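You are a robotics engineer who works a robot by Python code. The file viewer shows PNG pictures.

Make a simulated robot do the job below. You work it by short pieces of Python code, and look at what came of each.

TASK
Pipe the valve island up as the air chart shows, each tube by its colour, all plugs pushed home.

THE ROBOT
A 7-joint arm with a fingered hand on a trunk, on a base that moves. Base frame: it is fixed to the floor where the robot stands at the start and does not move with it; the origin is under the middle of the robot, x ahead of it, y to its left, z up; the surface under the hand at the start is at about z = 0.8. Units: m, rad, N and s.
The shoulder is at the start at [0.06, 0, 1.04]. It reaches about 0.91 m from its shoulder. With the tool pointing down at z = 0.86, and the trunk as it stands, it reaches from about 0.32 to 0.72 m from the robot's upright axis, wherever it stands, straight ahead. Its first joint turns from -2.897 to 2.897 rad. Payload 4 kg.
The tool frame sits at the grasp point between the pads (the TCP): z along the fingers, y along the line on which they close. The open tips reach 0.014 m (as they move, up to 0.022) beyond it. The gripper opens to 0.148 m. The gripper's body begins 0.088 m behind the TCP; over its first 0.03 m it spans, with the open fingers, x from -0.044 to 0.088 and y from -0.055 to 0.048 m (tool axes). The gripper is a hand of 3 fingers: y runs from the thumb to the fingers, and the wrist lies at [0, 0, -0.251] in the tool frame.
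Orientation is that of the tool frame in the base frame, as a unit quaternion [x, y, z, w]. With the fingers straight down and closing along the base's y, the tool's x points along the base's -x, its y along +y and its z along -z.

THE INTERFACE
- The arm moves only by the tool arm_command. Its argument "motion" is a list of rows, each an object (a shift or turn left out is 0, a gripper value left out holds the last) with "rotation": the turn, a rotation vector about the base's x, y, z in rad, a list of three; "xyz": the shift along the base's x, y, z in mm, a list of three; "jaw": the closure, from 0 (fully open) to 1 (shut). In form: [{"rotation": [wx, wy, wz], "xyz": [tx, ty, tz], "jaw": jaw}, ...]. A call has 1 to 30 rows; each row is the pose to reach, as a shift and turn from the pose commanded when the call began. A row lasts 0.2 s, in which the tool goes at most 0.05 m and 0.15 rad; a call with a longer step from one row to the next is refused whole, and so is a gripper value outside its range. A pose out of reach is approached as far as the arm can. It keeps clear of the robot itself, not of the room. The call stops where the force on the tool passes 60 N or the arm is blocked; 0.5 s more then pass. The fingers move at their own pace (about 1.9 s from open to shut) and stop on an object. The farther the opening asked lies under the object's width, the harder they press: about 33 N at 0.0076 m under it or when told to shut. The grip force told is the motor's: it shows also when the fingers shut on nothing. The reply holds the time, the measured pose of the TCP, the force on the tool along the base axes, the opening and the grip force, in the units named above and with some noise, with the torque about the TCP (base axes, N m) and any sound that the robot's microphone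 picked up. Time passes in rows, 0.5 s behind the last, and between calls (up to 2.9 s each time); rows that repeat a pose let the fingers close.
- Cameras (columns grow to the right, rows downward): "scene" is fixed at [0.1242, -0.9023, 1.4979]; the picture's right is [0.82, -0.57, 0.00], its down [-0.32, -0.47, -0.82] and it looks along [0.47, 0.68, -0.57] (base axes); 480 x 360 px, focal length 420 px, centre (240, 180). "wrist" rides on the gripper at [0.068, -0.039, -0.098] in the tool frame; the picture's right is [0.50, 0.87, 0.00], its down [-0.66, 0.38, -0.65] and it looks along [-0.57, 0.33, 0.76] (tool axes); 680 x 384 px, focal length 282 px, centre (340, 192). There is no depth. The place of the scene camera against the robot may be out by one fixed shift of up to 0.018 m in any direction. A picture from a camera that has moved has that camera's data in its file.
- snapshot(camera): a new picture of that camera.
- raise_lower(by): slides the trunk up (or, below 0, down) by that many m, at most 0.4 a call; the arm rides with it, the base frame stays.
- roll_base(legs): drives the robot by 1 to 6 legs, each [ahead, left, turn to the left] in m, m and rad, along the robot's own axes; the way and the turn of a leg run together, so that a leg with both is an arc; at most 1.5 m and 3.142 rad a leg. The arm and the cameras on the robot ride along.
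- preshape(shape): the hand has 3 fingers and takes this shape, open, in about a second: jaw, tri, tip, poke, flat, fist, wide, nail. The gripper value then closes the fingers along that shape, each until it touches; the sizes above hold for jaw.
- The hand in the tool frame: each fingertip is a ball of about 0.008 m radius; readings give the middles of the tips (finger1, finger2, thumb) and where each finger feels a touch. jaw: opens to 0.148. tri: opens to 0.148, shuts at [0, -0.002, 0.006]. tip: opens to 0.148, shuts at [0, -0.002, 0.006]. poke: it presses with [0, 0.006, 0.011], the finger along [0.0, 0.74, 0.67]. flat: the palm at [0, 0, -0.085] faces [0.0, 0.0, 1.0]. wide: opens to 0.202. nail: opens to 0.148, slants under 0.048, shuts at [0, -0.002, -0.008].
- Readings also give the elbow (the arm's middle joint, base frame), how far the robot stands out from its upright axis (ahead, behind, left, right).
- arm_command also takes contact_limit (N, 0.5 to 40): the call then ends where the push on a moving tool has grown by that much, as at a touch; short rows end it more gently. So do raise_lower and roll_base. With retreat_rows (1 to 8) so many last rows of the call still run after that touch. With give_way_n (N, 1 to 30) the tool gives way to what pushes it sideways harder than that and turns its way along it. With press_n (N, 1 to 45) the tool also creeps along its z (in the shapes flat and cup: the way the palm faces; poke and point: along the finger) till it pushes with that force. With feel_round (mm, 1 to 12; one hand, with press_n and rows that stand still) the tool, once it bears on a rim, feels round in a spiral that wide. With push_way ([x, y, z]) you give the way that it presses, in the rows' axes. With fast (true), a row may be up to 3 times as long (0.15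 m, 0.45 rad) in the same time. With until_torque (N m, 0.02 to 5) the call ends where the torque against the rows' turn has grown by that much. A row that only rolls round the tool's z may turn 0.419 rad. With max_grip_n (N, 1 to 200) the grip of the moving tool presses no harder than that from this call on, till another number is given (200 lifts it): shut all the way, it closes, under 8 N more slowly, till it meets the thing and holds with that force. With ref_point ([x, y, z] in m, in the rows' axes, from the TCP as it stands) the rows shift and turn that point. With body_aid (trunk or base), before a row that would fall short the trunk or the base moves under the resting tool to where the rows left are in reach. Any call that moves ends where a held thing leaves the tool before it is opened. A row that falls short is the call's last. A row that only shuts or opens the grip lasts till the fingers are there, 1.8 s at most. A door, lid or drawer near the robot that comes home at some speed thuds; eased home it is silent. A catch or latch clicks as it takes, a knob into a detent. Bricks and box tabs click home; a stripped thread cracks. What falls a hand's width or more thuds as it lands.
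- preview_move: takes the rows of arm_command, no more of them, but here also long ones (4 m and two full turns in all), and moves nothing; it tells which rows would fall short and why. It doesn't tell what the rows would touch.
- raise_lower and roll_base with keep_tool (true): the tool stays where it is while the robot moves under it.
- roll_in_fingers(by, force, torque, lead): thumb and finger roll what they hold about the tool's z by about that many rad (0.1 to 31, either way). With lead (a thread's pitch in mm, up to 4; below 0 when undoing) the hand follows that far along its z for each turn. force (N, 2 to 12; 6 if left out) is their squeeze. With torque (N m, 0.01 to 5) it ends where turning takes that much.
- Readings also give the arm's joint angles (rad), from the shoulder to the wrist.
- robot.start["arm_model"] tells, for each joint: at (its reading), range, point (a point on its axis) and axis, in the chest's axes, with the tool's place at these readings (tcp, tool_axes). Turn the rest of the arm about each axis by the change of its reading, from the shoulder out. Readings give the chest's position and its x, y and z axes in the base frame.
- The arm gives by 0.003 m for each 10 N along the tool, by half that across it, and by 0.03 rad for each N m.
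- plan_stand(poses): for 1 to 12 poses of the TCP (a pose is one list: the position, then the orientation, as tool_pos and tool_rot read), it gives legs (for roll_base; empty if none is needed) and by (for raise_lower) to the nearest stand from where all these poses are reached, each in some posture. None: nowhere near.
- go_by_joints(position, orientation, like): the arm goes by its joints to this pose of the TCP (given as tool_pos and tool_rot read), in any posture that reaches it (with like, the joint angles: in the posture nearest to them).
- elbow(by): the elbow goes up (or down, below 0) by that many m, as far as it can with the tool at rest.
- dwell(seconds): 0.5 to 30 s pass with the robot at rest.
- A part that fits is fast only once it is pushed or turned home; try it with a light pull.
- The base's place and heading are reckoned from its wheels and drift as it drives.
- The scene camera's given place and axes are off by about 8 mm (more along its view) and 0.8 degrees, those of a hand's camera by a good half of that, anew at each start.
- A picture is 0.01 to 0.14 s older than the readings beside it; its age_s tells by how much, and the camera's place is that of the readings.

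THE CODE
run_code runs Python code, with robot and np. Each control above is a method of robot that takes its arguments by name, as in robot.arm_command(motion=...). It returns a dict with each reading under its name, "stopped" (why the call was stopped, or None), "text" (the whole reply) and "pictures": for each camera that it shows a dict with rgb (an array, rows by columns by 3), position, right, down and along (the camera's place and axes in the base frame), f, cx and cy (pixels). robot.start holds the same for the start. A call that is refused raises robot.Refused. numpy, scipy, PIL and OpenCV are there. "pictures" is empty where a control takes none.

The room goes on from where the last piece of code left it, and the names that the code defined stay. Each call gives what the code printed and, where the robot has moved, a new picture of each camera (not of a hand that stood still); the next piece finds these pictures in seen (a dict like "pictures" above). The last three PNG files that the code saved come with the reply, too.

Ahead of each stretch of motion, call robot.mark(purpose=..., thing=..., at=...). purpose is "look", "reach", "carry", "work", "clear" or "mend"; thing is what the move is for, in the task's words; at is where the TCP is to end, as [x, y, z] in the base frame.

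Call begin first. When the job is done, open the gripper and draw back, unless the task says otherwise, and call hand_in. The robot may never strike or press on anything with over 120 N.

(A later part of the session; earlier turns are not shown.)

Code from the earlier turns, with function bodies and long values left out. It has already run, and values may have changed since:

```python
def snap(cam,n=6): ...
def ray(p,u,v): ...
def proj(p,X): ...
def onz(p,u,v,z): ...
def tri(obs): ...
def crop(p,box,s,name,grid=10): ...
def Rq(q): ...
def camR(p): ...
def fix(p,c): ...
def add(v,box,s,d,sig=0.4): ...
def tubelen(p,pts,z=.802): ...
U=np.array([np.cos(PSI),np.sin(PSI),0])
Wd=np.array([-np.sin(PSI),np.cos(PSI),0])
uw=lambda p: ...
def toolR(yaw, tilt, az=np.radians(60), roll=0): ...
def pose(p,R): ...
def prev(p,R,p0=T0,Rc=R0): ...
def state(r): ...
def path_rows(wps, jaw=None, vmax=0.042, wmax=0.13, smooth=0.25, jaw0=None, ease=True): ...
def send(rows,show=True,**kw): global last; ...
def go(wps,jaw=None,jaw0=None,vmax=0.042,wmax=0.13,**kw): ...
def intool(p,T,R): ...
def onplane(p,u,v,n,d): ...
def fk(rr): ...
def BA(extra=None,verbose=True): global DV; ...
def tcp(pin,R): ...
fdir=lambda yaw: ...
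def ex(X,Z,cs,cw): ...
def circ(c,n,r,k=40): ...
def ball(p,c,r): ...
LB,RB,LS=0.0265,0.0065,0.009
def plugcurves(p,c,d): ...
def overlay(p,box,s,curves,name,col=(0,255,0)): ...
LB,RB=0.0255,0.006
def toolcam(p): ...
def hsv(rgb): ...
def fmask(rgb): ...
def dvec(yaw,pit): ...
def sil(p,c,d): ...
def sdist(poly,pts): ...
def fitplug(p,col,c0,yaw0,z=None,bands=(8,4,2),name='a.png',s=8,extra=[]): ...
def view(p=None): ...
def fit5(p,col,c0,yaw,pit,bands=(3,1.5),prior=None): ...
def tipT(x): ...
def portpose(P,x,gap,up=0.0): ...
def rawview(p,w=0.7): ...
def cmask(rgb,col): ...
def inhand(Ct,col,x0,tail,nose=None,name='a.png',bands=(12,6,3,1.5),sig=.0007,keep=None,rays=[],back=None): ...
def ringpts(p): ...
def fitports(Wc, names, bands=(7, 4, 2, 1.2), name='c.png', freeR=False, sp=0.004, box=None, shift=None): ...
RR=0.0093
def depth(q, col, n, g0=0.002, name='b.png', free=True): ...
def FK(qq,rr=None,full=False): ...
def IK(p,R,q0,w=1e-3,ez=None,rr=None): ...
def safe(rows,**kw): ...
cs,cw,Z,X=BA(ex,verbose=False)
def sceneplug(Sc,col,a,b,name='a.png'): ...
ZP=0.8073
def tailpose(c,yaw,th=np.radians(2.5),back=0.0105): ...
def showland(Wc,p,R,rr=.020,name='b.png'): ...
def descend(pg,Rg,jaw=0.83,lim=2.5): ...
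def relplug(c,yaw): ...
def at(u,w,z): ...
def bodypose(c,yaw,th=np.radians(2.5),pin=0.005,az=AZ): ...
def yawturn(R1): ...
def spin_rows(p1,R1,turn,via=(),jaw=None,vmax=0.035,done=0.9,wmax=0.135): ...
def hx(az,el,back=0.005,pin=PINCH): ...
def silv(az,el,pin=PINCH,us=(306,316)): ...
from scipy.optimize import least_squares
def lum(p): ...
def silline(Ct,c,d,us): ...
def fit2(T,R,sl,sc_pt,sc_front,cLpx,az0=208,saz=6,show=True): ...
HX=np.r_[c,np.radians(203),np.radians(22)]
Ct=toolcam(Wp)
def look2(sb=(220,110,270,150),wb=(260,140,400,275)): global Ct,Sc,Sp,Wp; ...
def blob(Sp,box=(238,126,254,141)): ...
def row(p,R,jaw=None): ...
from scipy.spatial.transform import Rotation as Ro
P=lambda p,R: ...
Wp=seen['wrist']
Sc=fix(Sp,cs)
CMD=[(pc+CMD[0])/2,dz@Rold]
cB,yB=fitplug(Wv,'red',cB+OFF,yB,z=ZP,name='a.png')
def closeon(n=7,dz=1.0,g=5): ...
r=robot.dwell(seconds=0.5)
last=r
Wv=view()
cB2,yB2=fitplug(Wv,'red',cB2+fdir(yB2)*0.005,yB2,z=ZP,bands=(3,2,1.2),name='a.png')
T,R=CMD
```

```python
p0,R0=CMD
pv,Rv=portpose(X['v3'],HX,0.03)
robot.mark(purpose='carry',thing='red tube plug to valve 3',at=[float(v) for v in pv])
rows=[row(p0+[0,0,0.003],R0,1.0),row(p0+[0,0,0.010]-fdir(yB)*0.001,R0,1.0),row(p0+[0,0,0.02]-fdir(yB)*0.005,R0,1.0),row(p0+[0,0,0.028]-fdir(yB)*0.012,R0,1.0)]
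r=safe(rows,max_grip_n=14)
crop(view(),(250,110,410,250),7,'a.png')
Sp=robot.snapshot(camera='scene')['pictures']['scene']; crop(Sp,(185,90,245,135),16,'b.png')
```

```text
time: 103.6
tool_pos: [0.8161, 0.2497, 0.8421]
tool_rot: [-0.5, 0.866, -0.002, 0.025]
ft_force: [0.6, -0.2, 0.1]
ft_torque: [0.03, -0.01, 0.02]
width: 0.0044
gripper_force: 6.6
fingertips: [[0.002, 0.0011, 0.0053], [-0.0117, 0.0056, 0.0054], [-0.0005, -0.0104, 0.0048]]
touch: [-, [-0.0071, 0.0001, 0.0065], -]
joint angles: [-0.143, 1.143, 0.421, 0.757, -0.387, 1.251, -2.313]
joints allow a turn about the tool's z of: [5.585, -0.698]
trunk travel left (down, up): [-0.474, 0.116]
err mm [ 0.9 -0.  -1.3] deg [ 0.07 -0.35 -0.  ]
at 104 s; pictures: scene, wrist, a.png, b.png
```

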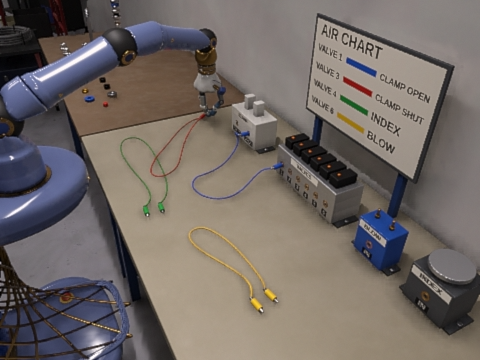

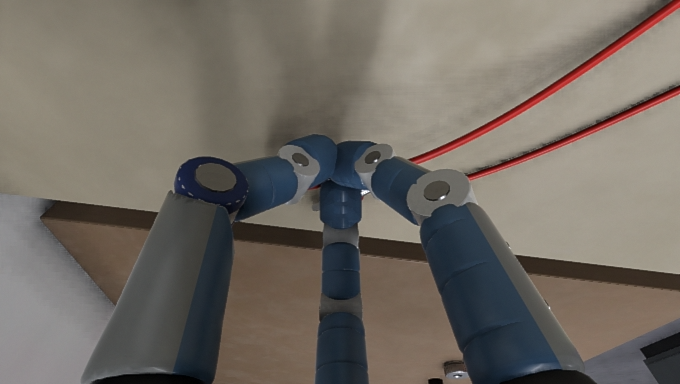

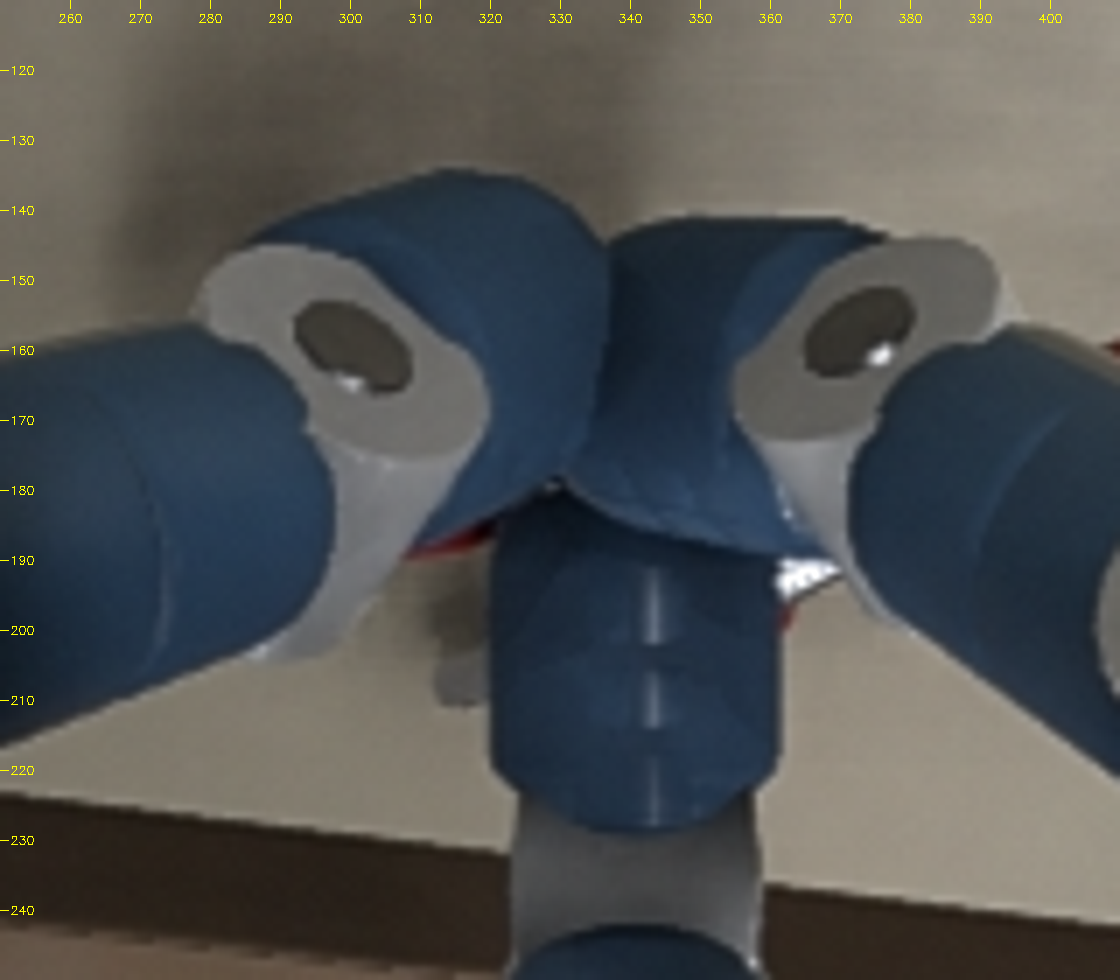

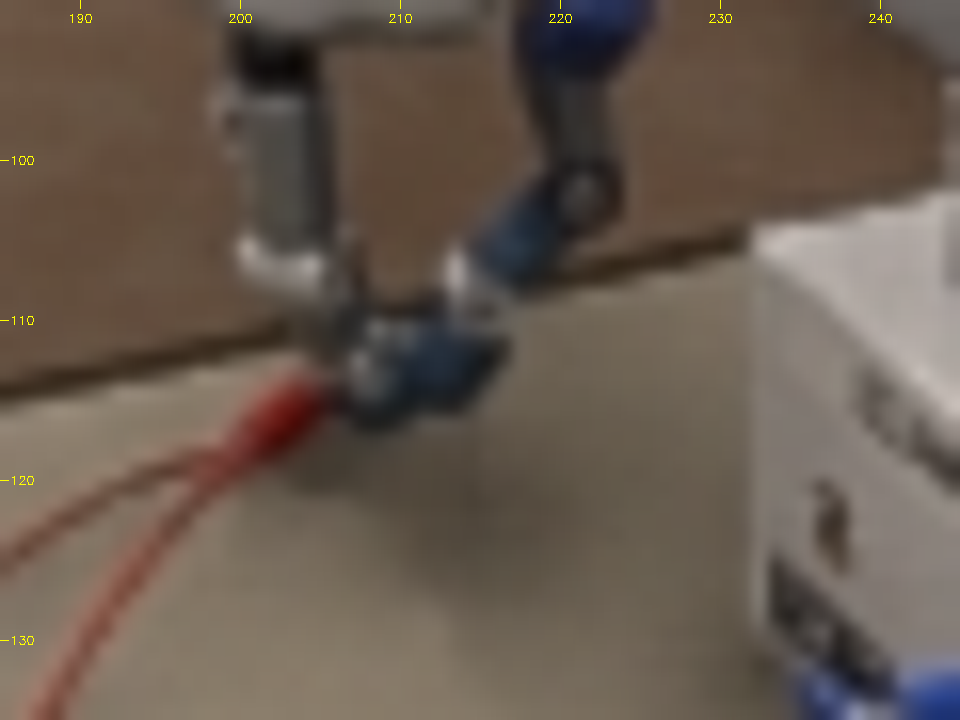

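```python
PIN2=np.array([-0.0068,-0.003,0.0075])
c,d=hx(205,27,back=0.009,pin=PIN2)
HX=np.r_[c,np.radians(205),np.radians(27)]
pv,Rv=portpose(X['v3'],HX,0.03)
print(pv,uw(pv))
sl=lambda R0,R1,a: Ro.from_rotvec(Ro.from_matrix(R1@R0.T).as_rotvec()*a).as_matrix()@R0
R0=CMD[1]
wps=[(at(0.715,0.30,0.875),sl(R0,Rv,0.35)),(at(0.68,0.16,0.888),sl(R0,Rv,0.7)),(at(0.68,-0.03,0.885),Rv),(at(0.70,-0.11,0.872),Rv),(pv,Rv)]
rows=path_rows(wps,jaw=1.0,vmax=0.032)
print(len(rows))
r=safe(rows)
look2(sb=(245,150,315,200),wb=(240,130,400,270))
```

```text
[ 0.7115 -0.2287  0.8541] [ 0.7358 -0.1313  0.8541]
19
time: 107.8
tool_pos: [0.7141, -0.2282, 0.8538]
tool_rot: [-0.145, 0.962, -0.064, 0.223]
ft_force: [0.0, 0.2, -0.7]
ft_torque: [0.01, 0.04, -0.02]
width: 0.0033
gripper_force: 14.1
fingertips: [[0.0002, -0.0003, 0.0045], [-0.0089, 0.0048, 0.0047], [-0.0003, -0.0087, 0.0051]]
touch: [-, [-0.0065, -0.0009, 0.0064], -]
joint angles: [0.853, 0.88, 0.469, 1.379, -0.182, 0.545, -2.477]
joints allow a turn about the tool's z of: [6.283, -1.047]
trunk travel left (down, up): [-0.474, 0.116]
err mm [ 2.6  0.5 -0.3] deg [ 0.21  0.15 -0.11]
at 108 s; pictures: scene, wrist, a.png, b.png
```

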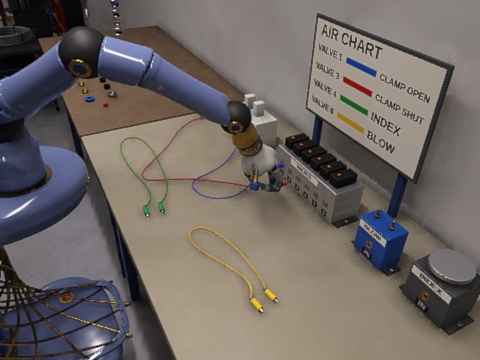

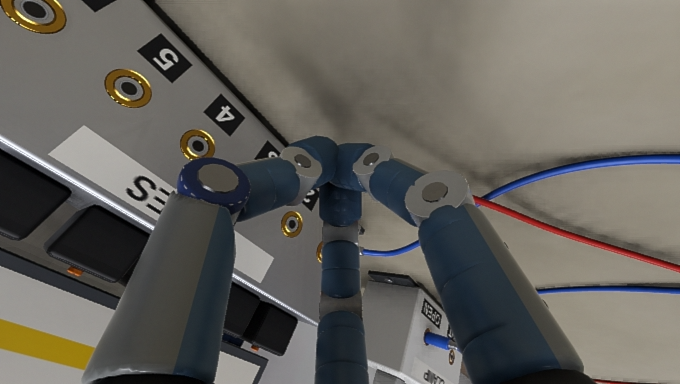

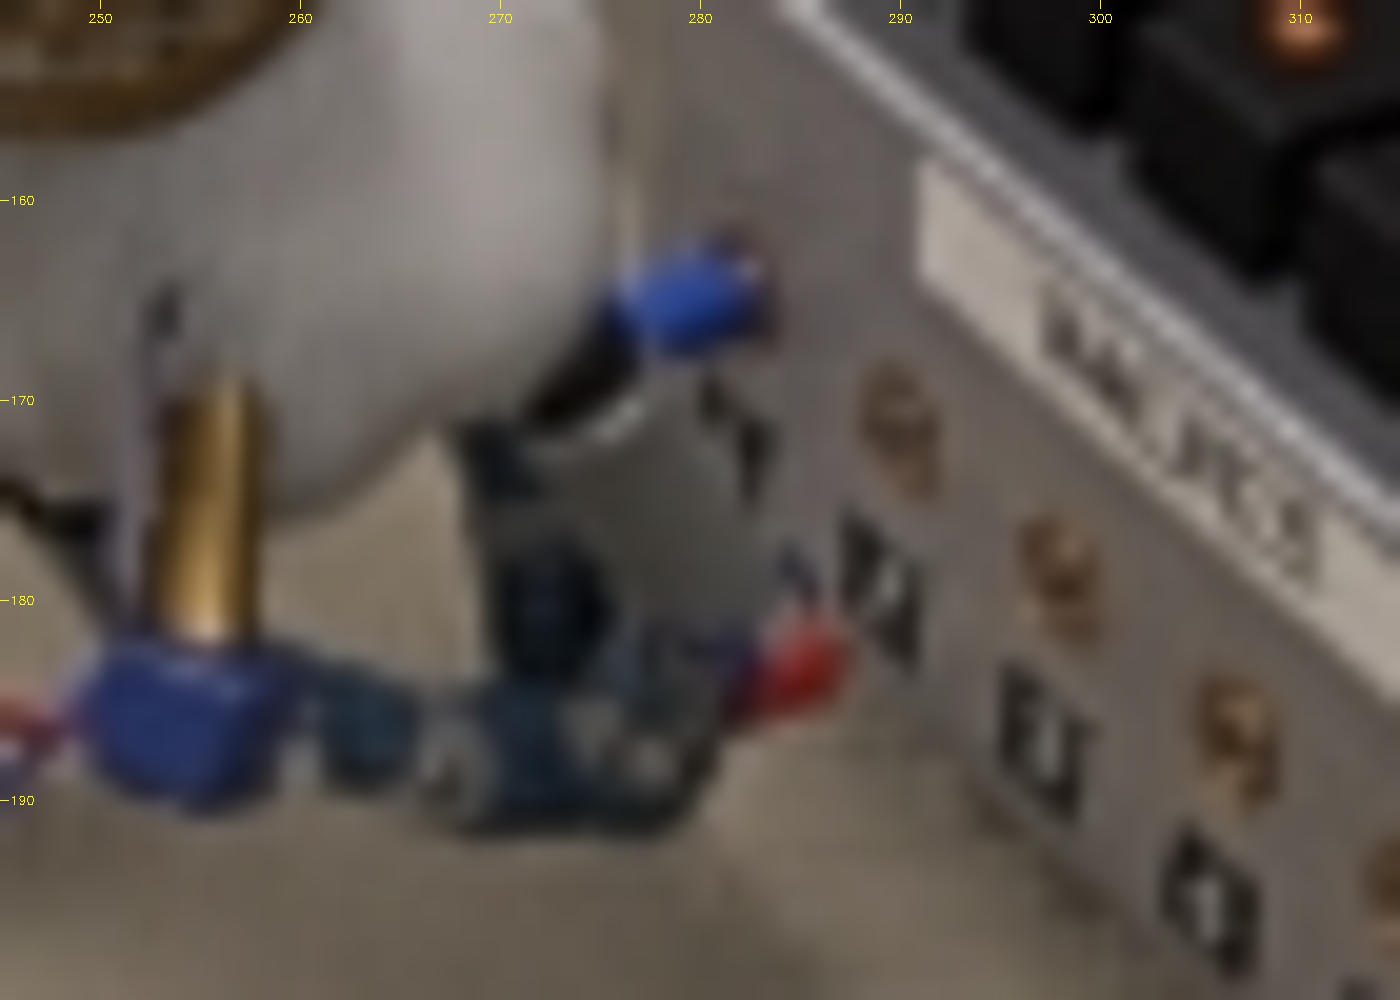

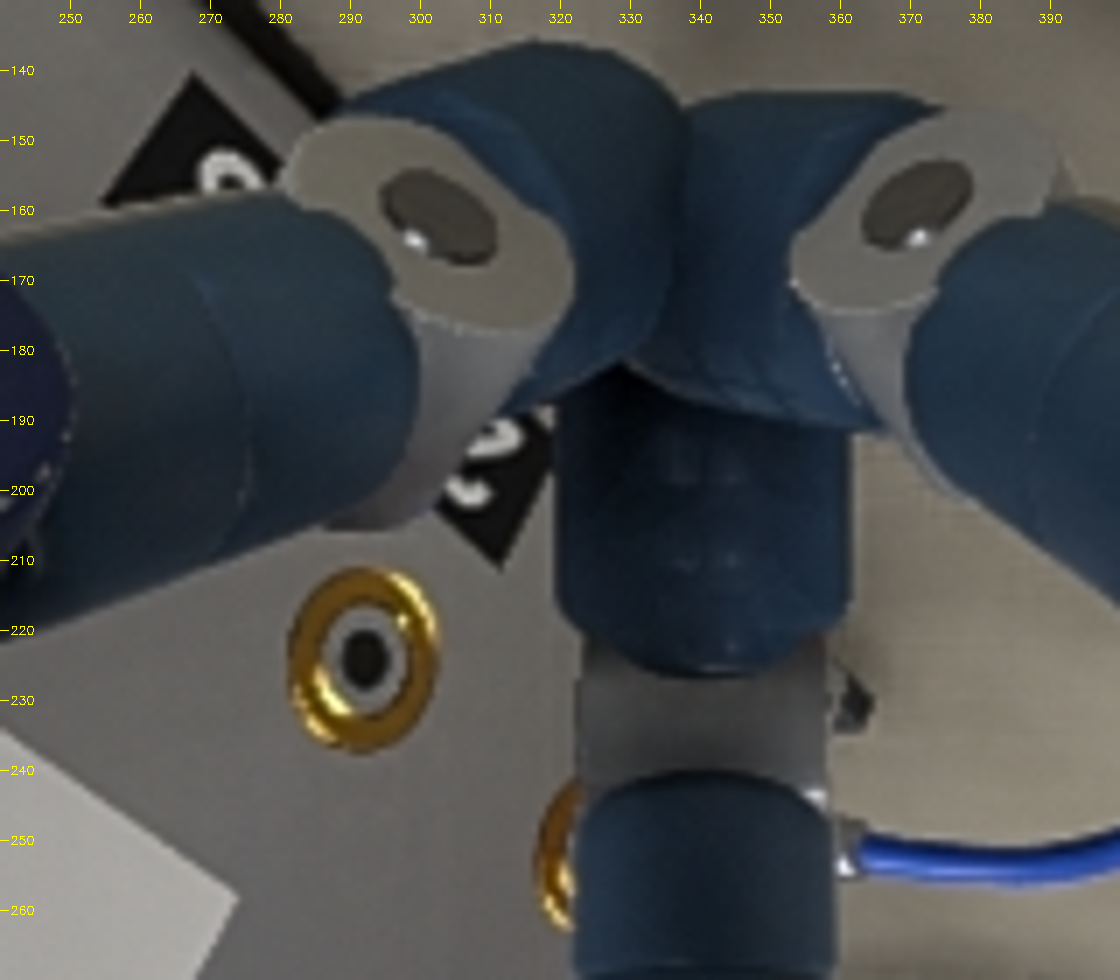

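```python
Wv=view(Wp)
q,Tt,Rt=fitports(Wv,['v2','v4','v5','v6'])
OFF=CMD[0]-Tt; print('OFF',OFF,uw(OFF))
T,R=Tt,Rt
tips=np.array(last['fingertips'])
c=HX[:3]; d=dvec(HX[3],HX[4])
overlay(Sc,(260,165,310,200),24,plugcurves(Sc,T+R@c,R@d)+[ball(Sc,T+R@t,0.008) for t in tips]+[circ(X[n],U,RR) for n in ('v2','v3','v4')],'a.png')
a=Sp['rgb'].astype(float)
Ls=lum(Sp); rd=a[...,0]-a[...,1]
print(np.arange(279,293))
for v in range(178,190): print(v,np.round(Ls[v,279:293]).astype(int),np.round(rd[v,279:293]).astype(int))
for az,el in ((205,27),(215,27),(215,20),(225,15),(205,35)):
    c,d=hx(az,el,back=0.009,pin=PIN2)
    print(az,el,np.round(proj(Sc,T+R@(c+d*LB/2)),1),np.round(silline(Ct,c,d,(312,319)),1))
```

```text
cam shift uwz [ 1.  -1.1 -0.8] turn [-0.1  -0.08 -0.14] R 9.3 sd [0.3 0.5 0.6] n {'v2': 139, 'v4': 165, 'v5': 248, 'v6': 223} cost 18.0
OFF [-0.001   0.0015  0.0009] [-0.0012  0.0013  0.0009]
[279 280 281 282 283 284 285 286 287 288 289 290 291 292]
178 [63 67 70 72 72 52 69 96 47 43 91 65 82 92] [3 2 2 2 2 2 5 6 5 3 3 4 6 8]
179 [ 63  65  68  69  72  73  54  89  42  61 104  55  83  97] [ 3  1  1  2  3  6 10 10  7  5  4  5  6  7]
180 [61 65 64 67 79 98 72 93 62 74 64 39 87 99] [ 2  2  1  3  7 17 24 21 12  6  5  5  6  8]
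181 [52 59 52 61 94 96 85 89 83 61 40 40 94 95] [ 2  1  1  4 17 35 47 39 20  9  6  5  6  8]
182 [39 40 42 47 79 84 70 64 69 80 50 41 92 90] [ 1  1  3 11 32 58 70 56 29 12  6  6  7  7]
183 [53 49 44 35 54 65 53 56 74 87 81 62 87 86] [ 2  3  8 23 48 72 78 59 31 12  7  6  6  8]
184 [49 53 36 34 46 45 45 58 86 86 80 79 83 84] [ 1  4 13 30 53 67 64 45 24 11  7  7  6  7]
185 [49 49 30 36 53 61 73 81 89 81 81 80 80 83] [ 1  5 15 28 42 45 39 26 15  9  7  6  6  7]
186 [ 57  47  48  69  93 109 103 102  92  86  85  79  74  77] [ 1  5 12 19 24 24 19 14 10  8  7  7  7  7]
187 [ 43  45 100 118 111 106 100  97  87  82  84  75  76  75] [ 3  5  9 13 13 13 11 10  9  9  8  8  7  7]
188 [ 32  52 112 121 113 106 105 103  95  90  89  85  90  85] [ 3  6  9 11 11 10 11 10 10  9  8  8  9  8]
189 [ 43  89 121 115 110 107 104 103  99  95  91  87  90  84] [ 3  7 10 10 11 11 11 11 10 10  9  9  9  8]
205 27 [286.6 183.1] [187.5 186.5]
215 27 [287.5 184.3] [185. 185.]
215 20 [287.6 183.1] [186.8 186. ]
225 15 [288.3 183.7] [185.5 185.3]
205 35 [286.3 184.6] [184.8 184.9]
at 108 s; pictures: c.png, a.png
```

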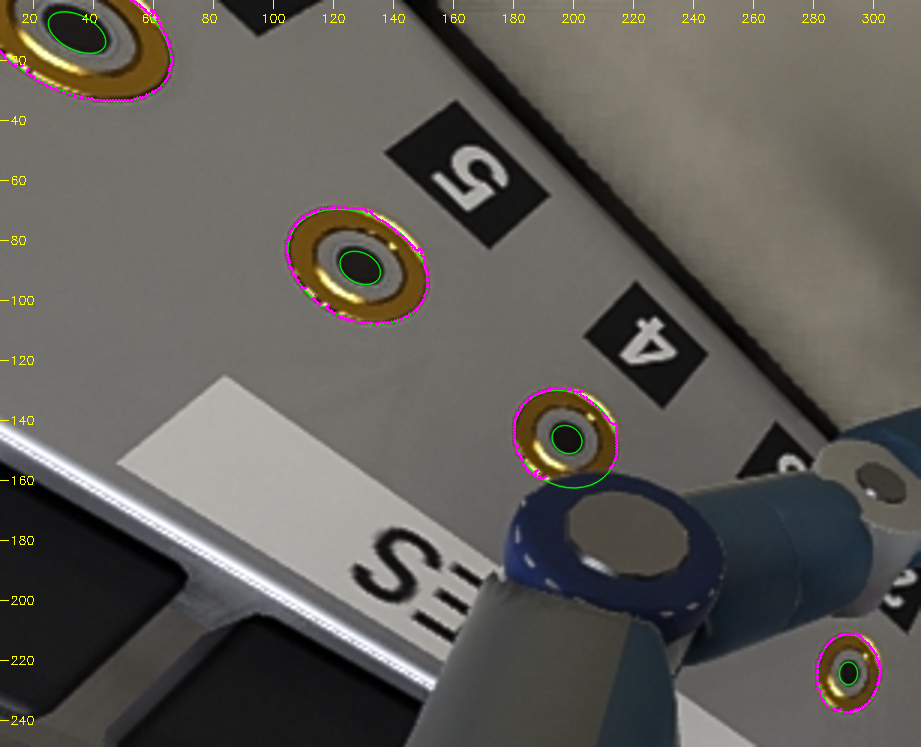

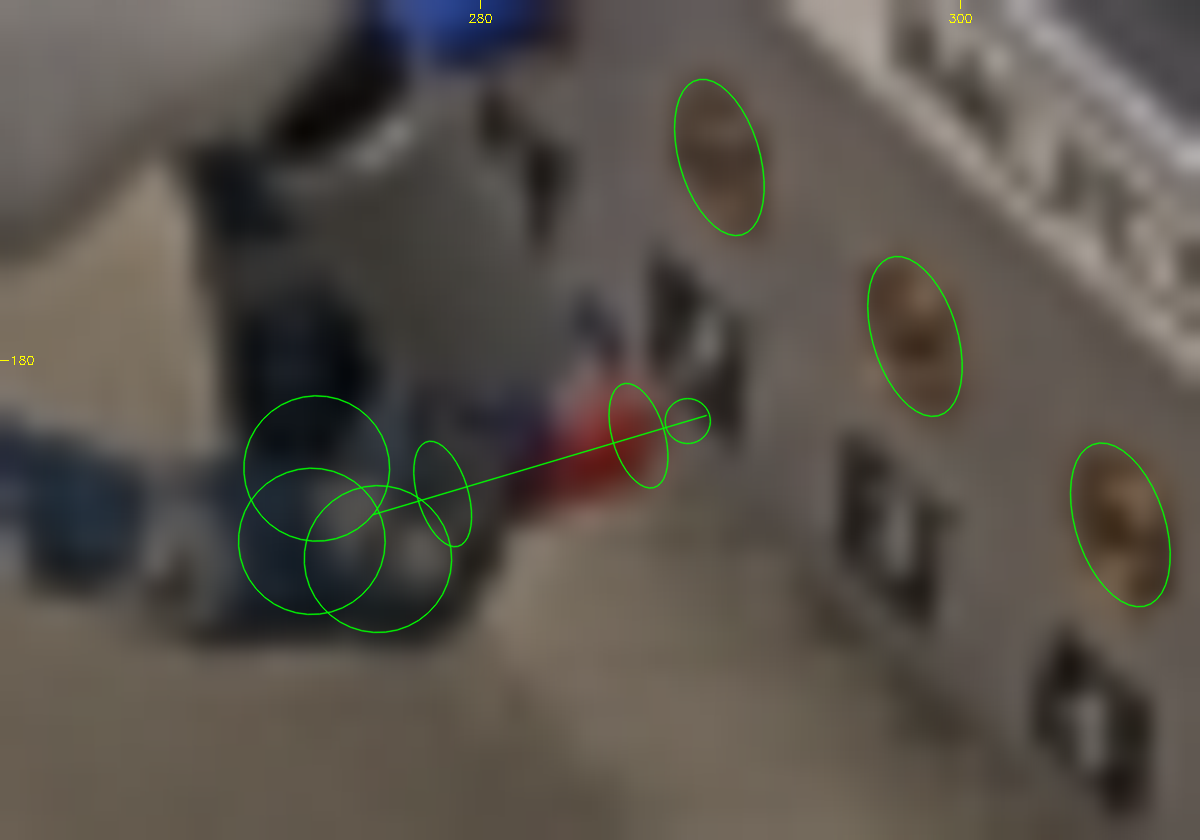

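```python
def zoomw(Wp,box=(300,172,335,200),s=30,g=2.2,name='a.png'):
    p=dict(Wp); p['rgb']=np.clip(Wp['rgb'].astype(float)*g,0,255).astype(np.uint8); crop(p,box,s,name,5)
zoomw(Wp)
a=Wp['rgb'].astype(float); L=lum(Wp); rd=a[...,0]-a[...,1]
print(np.arange(310,325))
for v in range(182,193): print(v,np.round(L[v,310:325]).astype(int),np.round(rd[v,310:325]).astype(int))
```

```text
[310 311 312 313 314 315 316 317 318 319 320 321 322 323 324]
182 [100 101 101  97  89  86  52  43  45  47  44  47  43  42  49] [ -1  -1  -2  -1  -3  -6  -9 -11 -13 -14 -12 -11 -12 -11 -11]
183 [99 99 97 90 79 70 55 45 44 45 45 44 43 53 40] [ -1  -2  -2  -3  -5  -9 -11 -13 -13 -12 -12 -10 -10 -10  -9]
184 [96 98 93 84 56 43 42 43 44 47 51 56 47 31 14] [ -2  -2  -3  -4  -7 -11 -13 -14 -12 -11 -10  -9  -8  -7  -6]
185 [94 92 84 54 38 37 41 44 46 52 47 31 18 11 10] [ -2  -2  -4  -7 -10 -12 -12 -11 -10  -9  -8  -7  -6  -5  -4]
186 [90 86 72 39 35 38 41 44 44 37 26 18 15 14 11] [ -1  -3  -5  -8 -11 -12 -10  -7  -7  -7  -7  -7  -5  -4  -5]
187 [88 81 45 32 38 42 48 39 38 25 19 19 17 16 13] [ -1  -3  -7 -10 -11  -9  -4  -2  -2  -4  -5  -6  -5  -4  -5]
188 [ 85  49  32  38  45  47  73  93 112  50  21  19  19  15  11] [-2 -4 -7 -9 -8 -4  0  3  2 -1 -4 -5 -5 -5 -5]
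189 [ 70  60  58  32  17  19  57 110 114  48  19  19  18  16  13] [-3 -3 -4 -5 -4 -1  1  2  2  0 -3 -5 -6 -5 -5]
190 [108 154 148  78  22   8  22  65 112  50  20  19  20  17  13] [-1 -1 -1 -1  0  0  1  1  0 -1 -4 -6 -7 -6 -5]
191 [ 73 160 173 155  68  16  12  24  52  32  22  21  19  19  15] [ 0  1  1  0  1  1  0  0  0 -3 -4 -6 -6 -7 -6]
192 [115 148 168 174  95  28  15  13  18  28  22  22  19  17  15] [ 0  1  1  1  1  2  2  1 -1 -3 -5 -6 -7 -6 -7]
at 108 s; pictures: a.png
```

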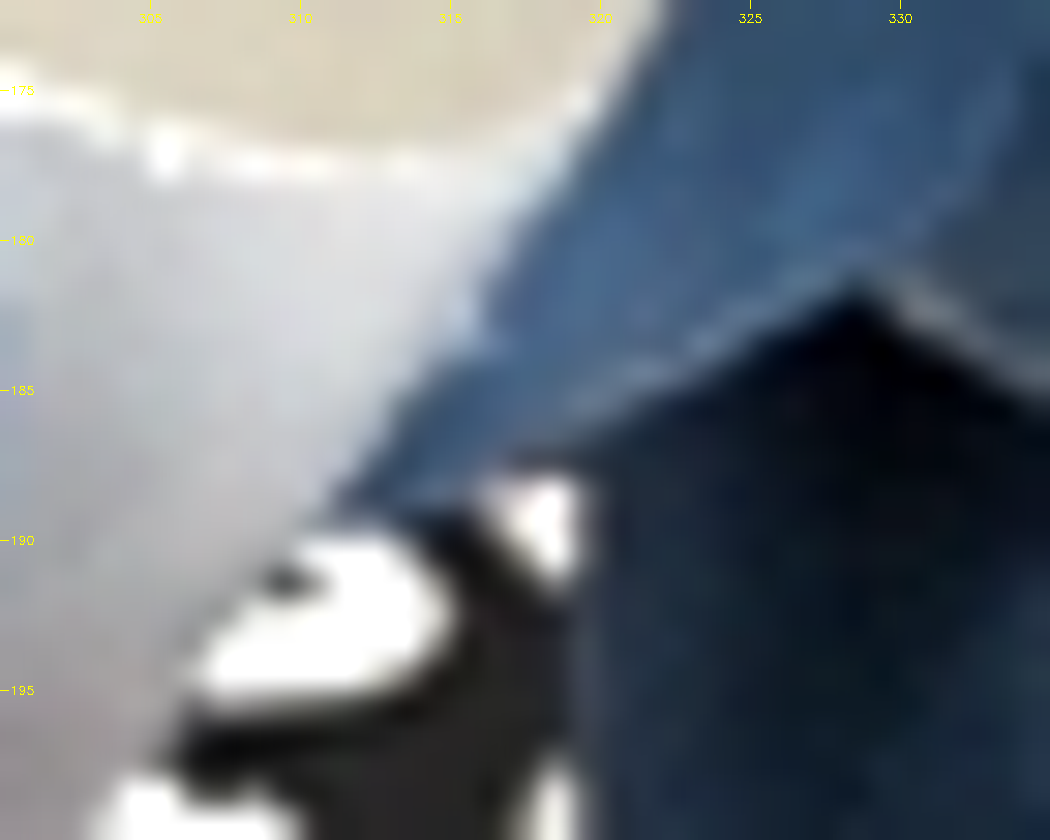

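```python
def fit3(T,R,pts,sc_pt,sc_front,az0=205,saz=4,pin=PIN2,back=0.008,el0=25,slope=None):
    def unpack(z):
        az,el,dz,dl,df=z[:5]
        f=dvec(np.radians(az0),0); l=dvec(np.radians(az0-90),0)
        return hx(az,el,back=back,pin=pin+np.array([0,0,dz/1000])+l*dl/1000+f*df/1000)
    def res(z):
        c,d=unpack(z); r=[]
        if len(pts):
            e=silline(Ct,c,d,[p[0] for p in pts])-np.array([p[1] for p in pts]); r+=[e.mean()/0.5]
        if slope is not None: r+=[(np.diff(silline(Ct,c,d,(310,320)))[0]/10-slope[0])/slope[1]]
        cb=T+R@c; db=R@d
        a=proj(Sc,cb); b=proj(Sc,cb+db*LB/2)
        r+=[(a[1]+(sc_pt[0]-a[0])*(b[1]-a[1])/(b[0]-a[0])-sc_pt[1])/0.2]
        if sc_front is not None: r+=[(proj(Sc,circ(cb+db*(LB/2-0.0005),db,RB-0.0002))[:,0].max()-sc_front)/0.35]
        r+=[(z[0]-az0)/saz,z[2]/1.0,z[3]/0.8,z[4]/1.5]
        return np.array(r)
    s=least_squares(res,[az0,el0,0,0,0.]); cov=np.linalg.inv(s.jac.T@s.jac)
    def tp(z):
        c,d=unpack(z); return uw(T+R@(c+d*(LB/2+LS)))*1000
    J=np.array([(tp(s.x+1e-3*e)-tp(s.x))/1e-3 for e in np.eye(5)]).T
    print('z',np.round(s.x,1),'res',np.round(s.fun,1),'tip uwz',np.round(tp(s.x),1),'sd',np.round(np.sqrt(np.diag(J@cov@J.T)),1))
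    c,d=unpack(s.x); return np.r_[c,np.radians(s.x[:2])]
HX=fit3(Tt,Rt,[(318,188.1)],(285.5,183.55),287.2,slope=(-0.18,0.05))
print(uw(X['v3']))
p1,R1=portpose(X['v3'],HX,0.005); p1=p1+OFF
R1=CMD[1]@Rt.T@R1
robot.mark(purpose='carry',thing='red tube plug to valve 3',at=[float(v) for v in p1])
r=safe(path_rows([(p1,R1)],vmax=0.012,wmax=0.06))
def check(names,port,col,sb):
    global q,Tt,Rt,OFF,Wp,Sp,Sc,Ct
    Wp=robot.snapshot(camera='wrist')['pictures']['wrist']; Sp=robot.snapshot(camera='scene')['pictures']['scene']; Sc=fix(Sp,cs); Ct=toolcam(Wp)
    q,Tt,Rt=fitports(view(Wp),names); OFF=CMD[0]-Tt
    c=HX[:3]; d=dvec(HX[3],HX[4]); t=Tt+Rt@tipT(HX)-X[port]
    print('tip-port uwz mm',np.round(uw(t)*1000,1),'dir',np.round(uw(Rt@d),3),'OFF',np.round(uw(OFF)*1000,1))
    u=np.round(proj(Sc,X[port])).astype(int); sb=(u[0]-25,u[1]-14,u[0]+12,u[1]+16)
    overlay(Sc,sb,28,plugcurves(Sc,Tt+Rt@c,Rt@d)+[circ(X[port],U,RR)],'a.png'); crop(Sp,sb,28,'b.png'); zoomw(Wp,(285,168,335,212),20,1.8,'c.png')
    m=chroma(Sp,col); print(np.arange(u[0]-12,u[0]+3))
    for v in range(u[1]-4,u[1]+7): print(v,np.round(m[v,u[0]-12:u[0]+3]).astype(int),np.round(lum(Sp)[v,u[0]-12:u[0]+3]).astype(int))
    print('pred front',proj(Sc,Tt+Rt@(c+d*LB/2)),'mid',proj(Sc,Tt+Rt@c),'port',proj(Sc,X[port]))
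def chroma(p,col):
    a=p['rgb'].astype(float); r_,g,b=a[...,0],a[...,1],a[...,2]
    return {'red':r_-g,'blue':b-r_,'green':g-r_,'yellow':(r_+g)/2-b}[col]
check(['v2','v4','v5'],'v3','red',None)
```

```text
z [203.9  28.9  -0.4   0.4   0.5] res [-0.6  1.2 -0.9  0.  -0.3 -0.4  0.5  0.3] tip uwz [ 789.7 -131.7  849. ] sd [1.  2.1 2.1]
[ 0.8193 -0.1311  0.8508]
time: 109.1
tool_pos: [0.7378, -0.2322, 0.8542]
tool_rot: [-0.138, 0.958, -0.071, 0.242]
ft_force: [-0.4, -1.5, 0.3]
ft_torque: [-0.01, -0.02, -0.01]
width: 0.003
gripper_force: 14.1
fingertips: [[0.0002, -0.0003, 0.0045], [-0.0089, 0.0048, 0.0047], [-0.0003, -0.0087, 0.0051]]
touch: [-, [-0.0082, -0.002, 0.0072], -]
joint angles: [0.827, 0.92, 0.473, 1.314, -0.18, 0.531, -2.463]
joints allow a turn about the tool's z of: [6.283, -1.047]
trunk travel left (down, up): [-0.474, 0.116]
err mm [ 1.9 -1.3  0.1] deg [-0.22 -0.18 -0.17]
cam shift uwz [-0.3 -2.2 -1.1] turn [ 0.05 -0.07  0.07] R 9.3 sd [0.3 0.5 0.6] n {'v2': 103, 'v4': 234, 'v5': 298} cost 15.2
tip-port uwz mm [-6.1 -1.   0.3] dir [1.    0.003 0.006] OFF [-0.1  2.5  0.8]
[286 287 288 289 290 291 292 293 294 295 296 297 298 299 300]
175 [ 2  1  3  5  6  7  7  8  8 10 12 13 13 11  8] [64 68 71 78 86 63 79 81 85 96 93 79 79 82 82]
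176 [ 2  2  2  3  2  4  5  7  9 10 14 18 19 16 11] [62 66 70 75 81 60 57 82 83 83 60 62 83 81 82]
177 [ 3  2  2  1  2  6 10 12 10 13 16 19 21 19 13] [60 63 68 72 81 92 55 76 80 81 52 65 93 75 84]
178 [ 2  2  2  1  6 15 24 25 18 15 16 18 19 19 14] [ 59  64  66  69  84 109  77  85  84  80  58  56  60  63  81]
179 [ 2  1 -1  1 11 28 44 43 30 20 18 17 17 17 14] [ 53  58  55  66 105 105  81  67  55  71  71  50  43  61  78]
180 [ 1  0 -1  3 18 41 57 53 34 20 16 16 16 16 14] [36 38 41 51 90 88 62 45 48 75 94 71 65 62 72]
181 [ 1  0  2  8 25 46 55 46 29 16 14 14 16 16 13] [50 46 33 34 52 55 36 42 71 82 82 70 56 54 68]
182 [ 0  2  5 13 27 39 40 30 18 12 11 12 13 13 11] [45 50 46 46 39 35 34 47 77 81 82 82 69 65 71]
183 [ 0  2  7 14 22 25 23 17 11  8  9  9 10 11  9] [46 50 36 41 49 56 66 82 84 53 64 82 81 81 81]
184 [ 1  3  7 11 14 13 12 10  7  6  7  8  8 10  9] [56 49 32 57 84 80 77 80 80 37 39 69 82 82 83]
185 [3 3 6 8 7 8 7 8 7 6 5 6 7 9 9] [62 29 28 52 71 76 77 79 81 39 58 71 67 80 83]
pred front [293.6315 180.526 ] mid [289.6472 181.76  ] port [298.091 178.999]
at 109 s; pictures: scene, wrist, a.png, b.png, c.png
```

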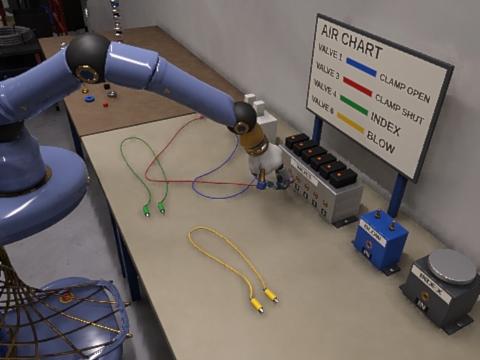

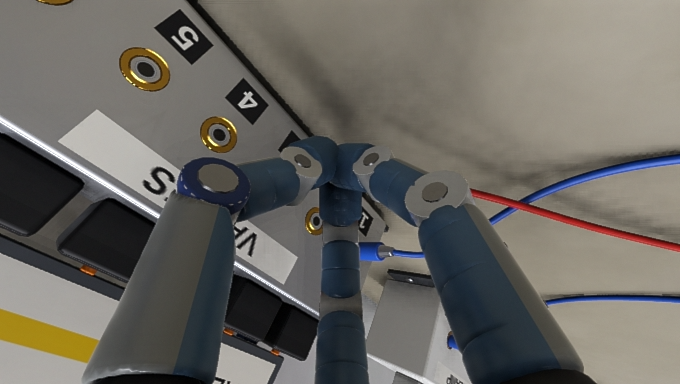

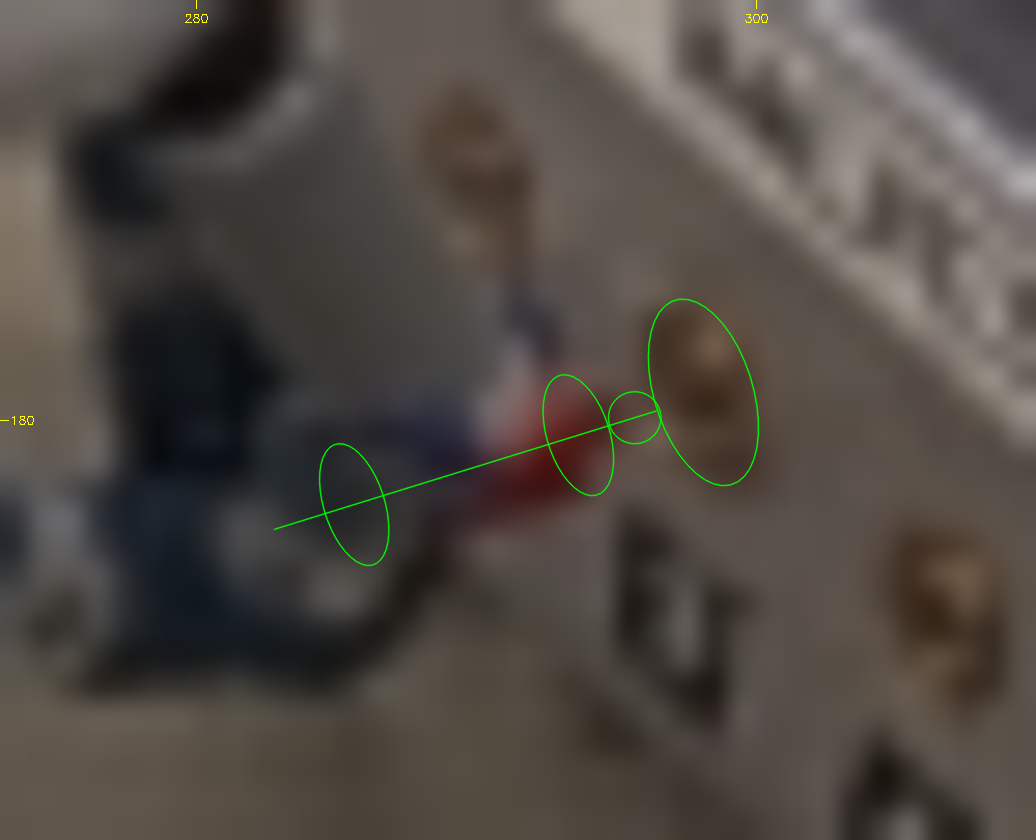

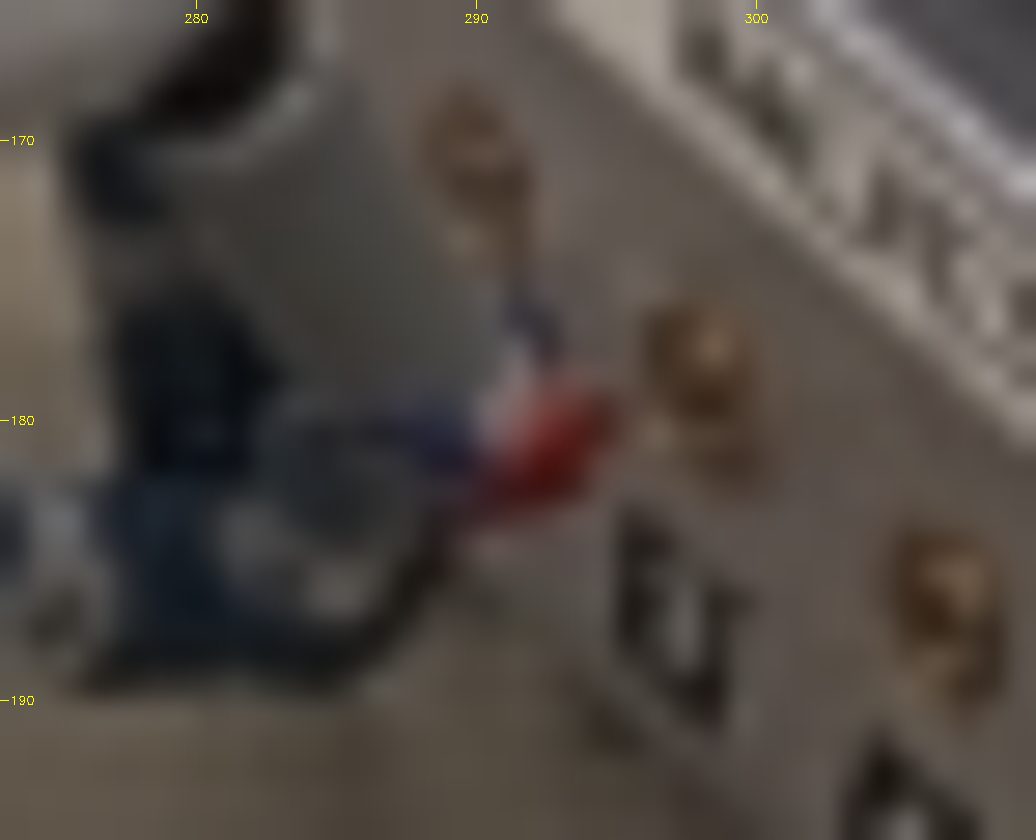

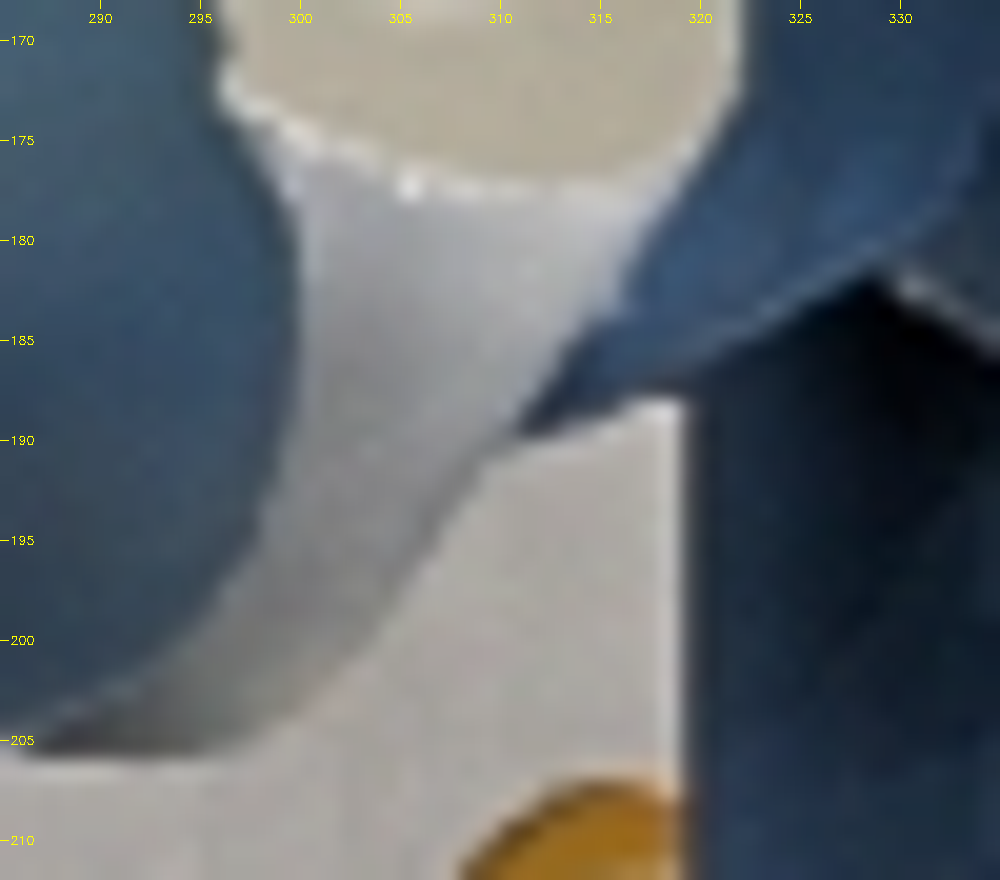

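```python
p0,R0=CMD
pa=p0+U*0.003+Wd*0.0009-[0,0,0.0002]; p1=pa+U*0.009
robot.mark(purpose='work',thing='push red plug into valve 3',at=[float(v) for v in p1])
r=safe(path_rows([(pa,R0),(p1,R0)],vmax=0.003,ease=False),contact_limit=6)
check(['v2','v4','v5'],'v3','red',None)
```

```text
time: 110.7
tool_pos: [0.7438, -0.232, 0.8519]
tool_rot: [-0.138, 0.958, -0.071, 0.241]
ft_force: [-3.2, -0.7, 0.3]
ft_torque: [0.04, 0.01, -0.02]
width: 0.0018
gripper_force: 4.8
fingertips: [[0.0002, 0.0005, 0.0066], [-0.0092, 0.0063, 0.0054], [-0.0001, -0.01, 0.0049]]
joint angles: [0.81, 0.937, 0.466, 1.283, -0.183, 0.543, -2.454]
joints allow a turn about the tool's z of: [6.283, -1.047]
trunk travel left (down, up): [-0.474, 0.116]
stopped in row 5: the force on the tool changed by as much as was asked; the commanded pose now lies on the row's line, as far along as the tool got
err mm [0. 0. 0.] deg [0. 0. 0.]
cam shift uwz [-1.3 -1.7 -0.2] turn [ 0.1  -0.11  0.05] R 9.3 sd [0.3 0.5 0.5] n {'v2': 84, 'v4': 233, 'v5': 310} cost 16.3
tip-port uwz mm [ 0.5 -0.1 -1. ] dir [1.    0.002 0.005] OFF [ 1.2  1.5 -0.1]
[286 287 288 289 290 291 292 293 294 295 296 297 298 299 300]
175 [ 4  5  4  4  3  3  4  4  6  8 11 12 13 11  9] [61 62 64 67 69 72 73 51 66 94 91 79 82 77 79]
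176 [ 3  3  3  3  2  2  2  4  6 11 14 17 17 15 12] [58 59 61 66 65 69 73 67 47 79 63 63 85 80 80]
177 [ 3  3  3  2  2  2  3  7 12 14 16 19 20 17 14] [ 57  57  61  64  64  63  78 110  60  71  53  66  95  72  77]
178 [ 1  2  2  1  1  2  7 16 22 21 18 18 18 18 16] [ 55  56  57  59  59  62  87 102  67  68  51  54  61  64  80]
179 [ 0  1  2  0  0  3 12 27 34 28 20 16 17 18 16] [ 35  38  40  47  43  63 112  92  61  44  62  44  41  61  76]
180 [-2  0  2  1  1  5 18 32 38 29 20 17 17 18 16] [37 47 43 39 44 42 68 62 40 54 87 62 60 63 73]
181 [-2 -1  1  1  2  8 19 30 30 23 16 15 16 16 14] [44 43 48 48 37 26 31 30 37 64 73 61 54 56 67]
182 [-3 -1  0  2  6 11 17 21 19 15 12 12 13 13 12] [40 40 43 49 34 26 32 40 55 76 73 73 67 63 70]
183 [-1  0  1  3  6 12 13 13 11  9  8  9 10 10  9] [41 41 50 57 45 48 67 78 76 48 57 81 80 78 79]
184 [2 2 2 3 5 8 9 9 7 6 6 7 9 8 8] [60 63 66 51 47 78 77 77 76 36 33 65 83 80 80]
185 [2 3 2 2 3 5 7 7 6 5 5 6 7 8 9] [70 85 77 40 47 80 77 75 77 36 48 59 65 79 82]
pred front [295.458  180.1174] mid [291.4951 181.3387] port [298.091 178.999]
at 111 s; pictures: scene, wrist, a.png, b.png, c.png
```

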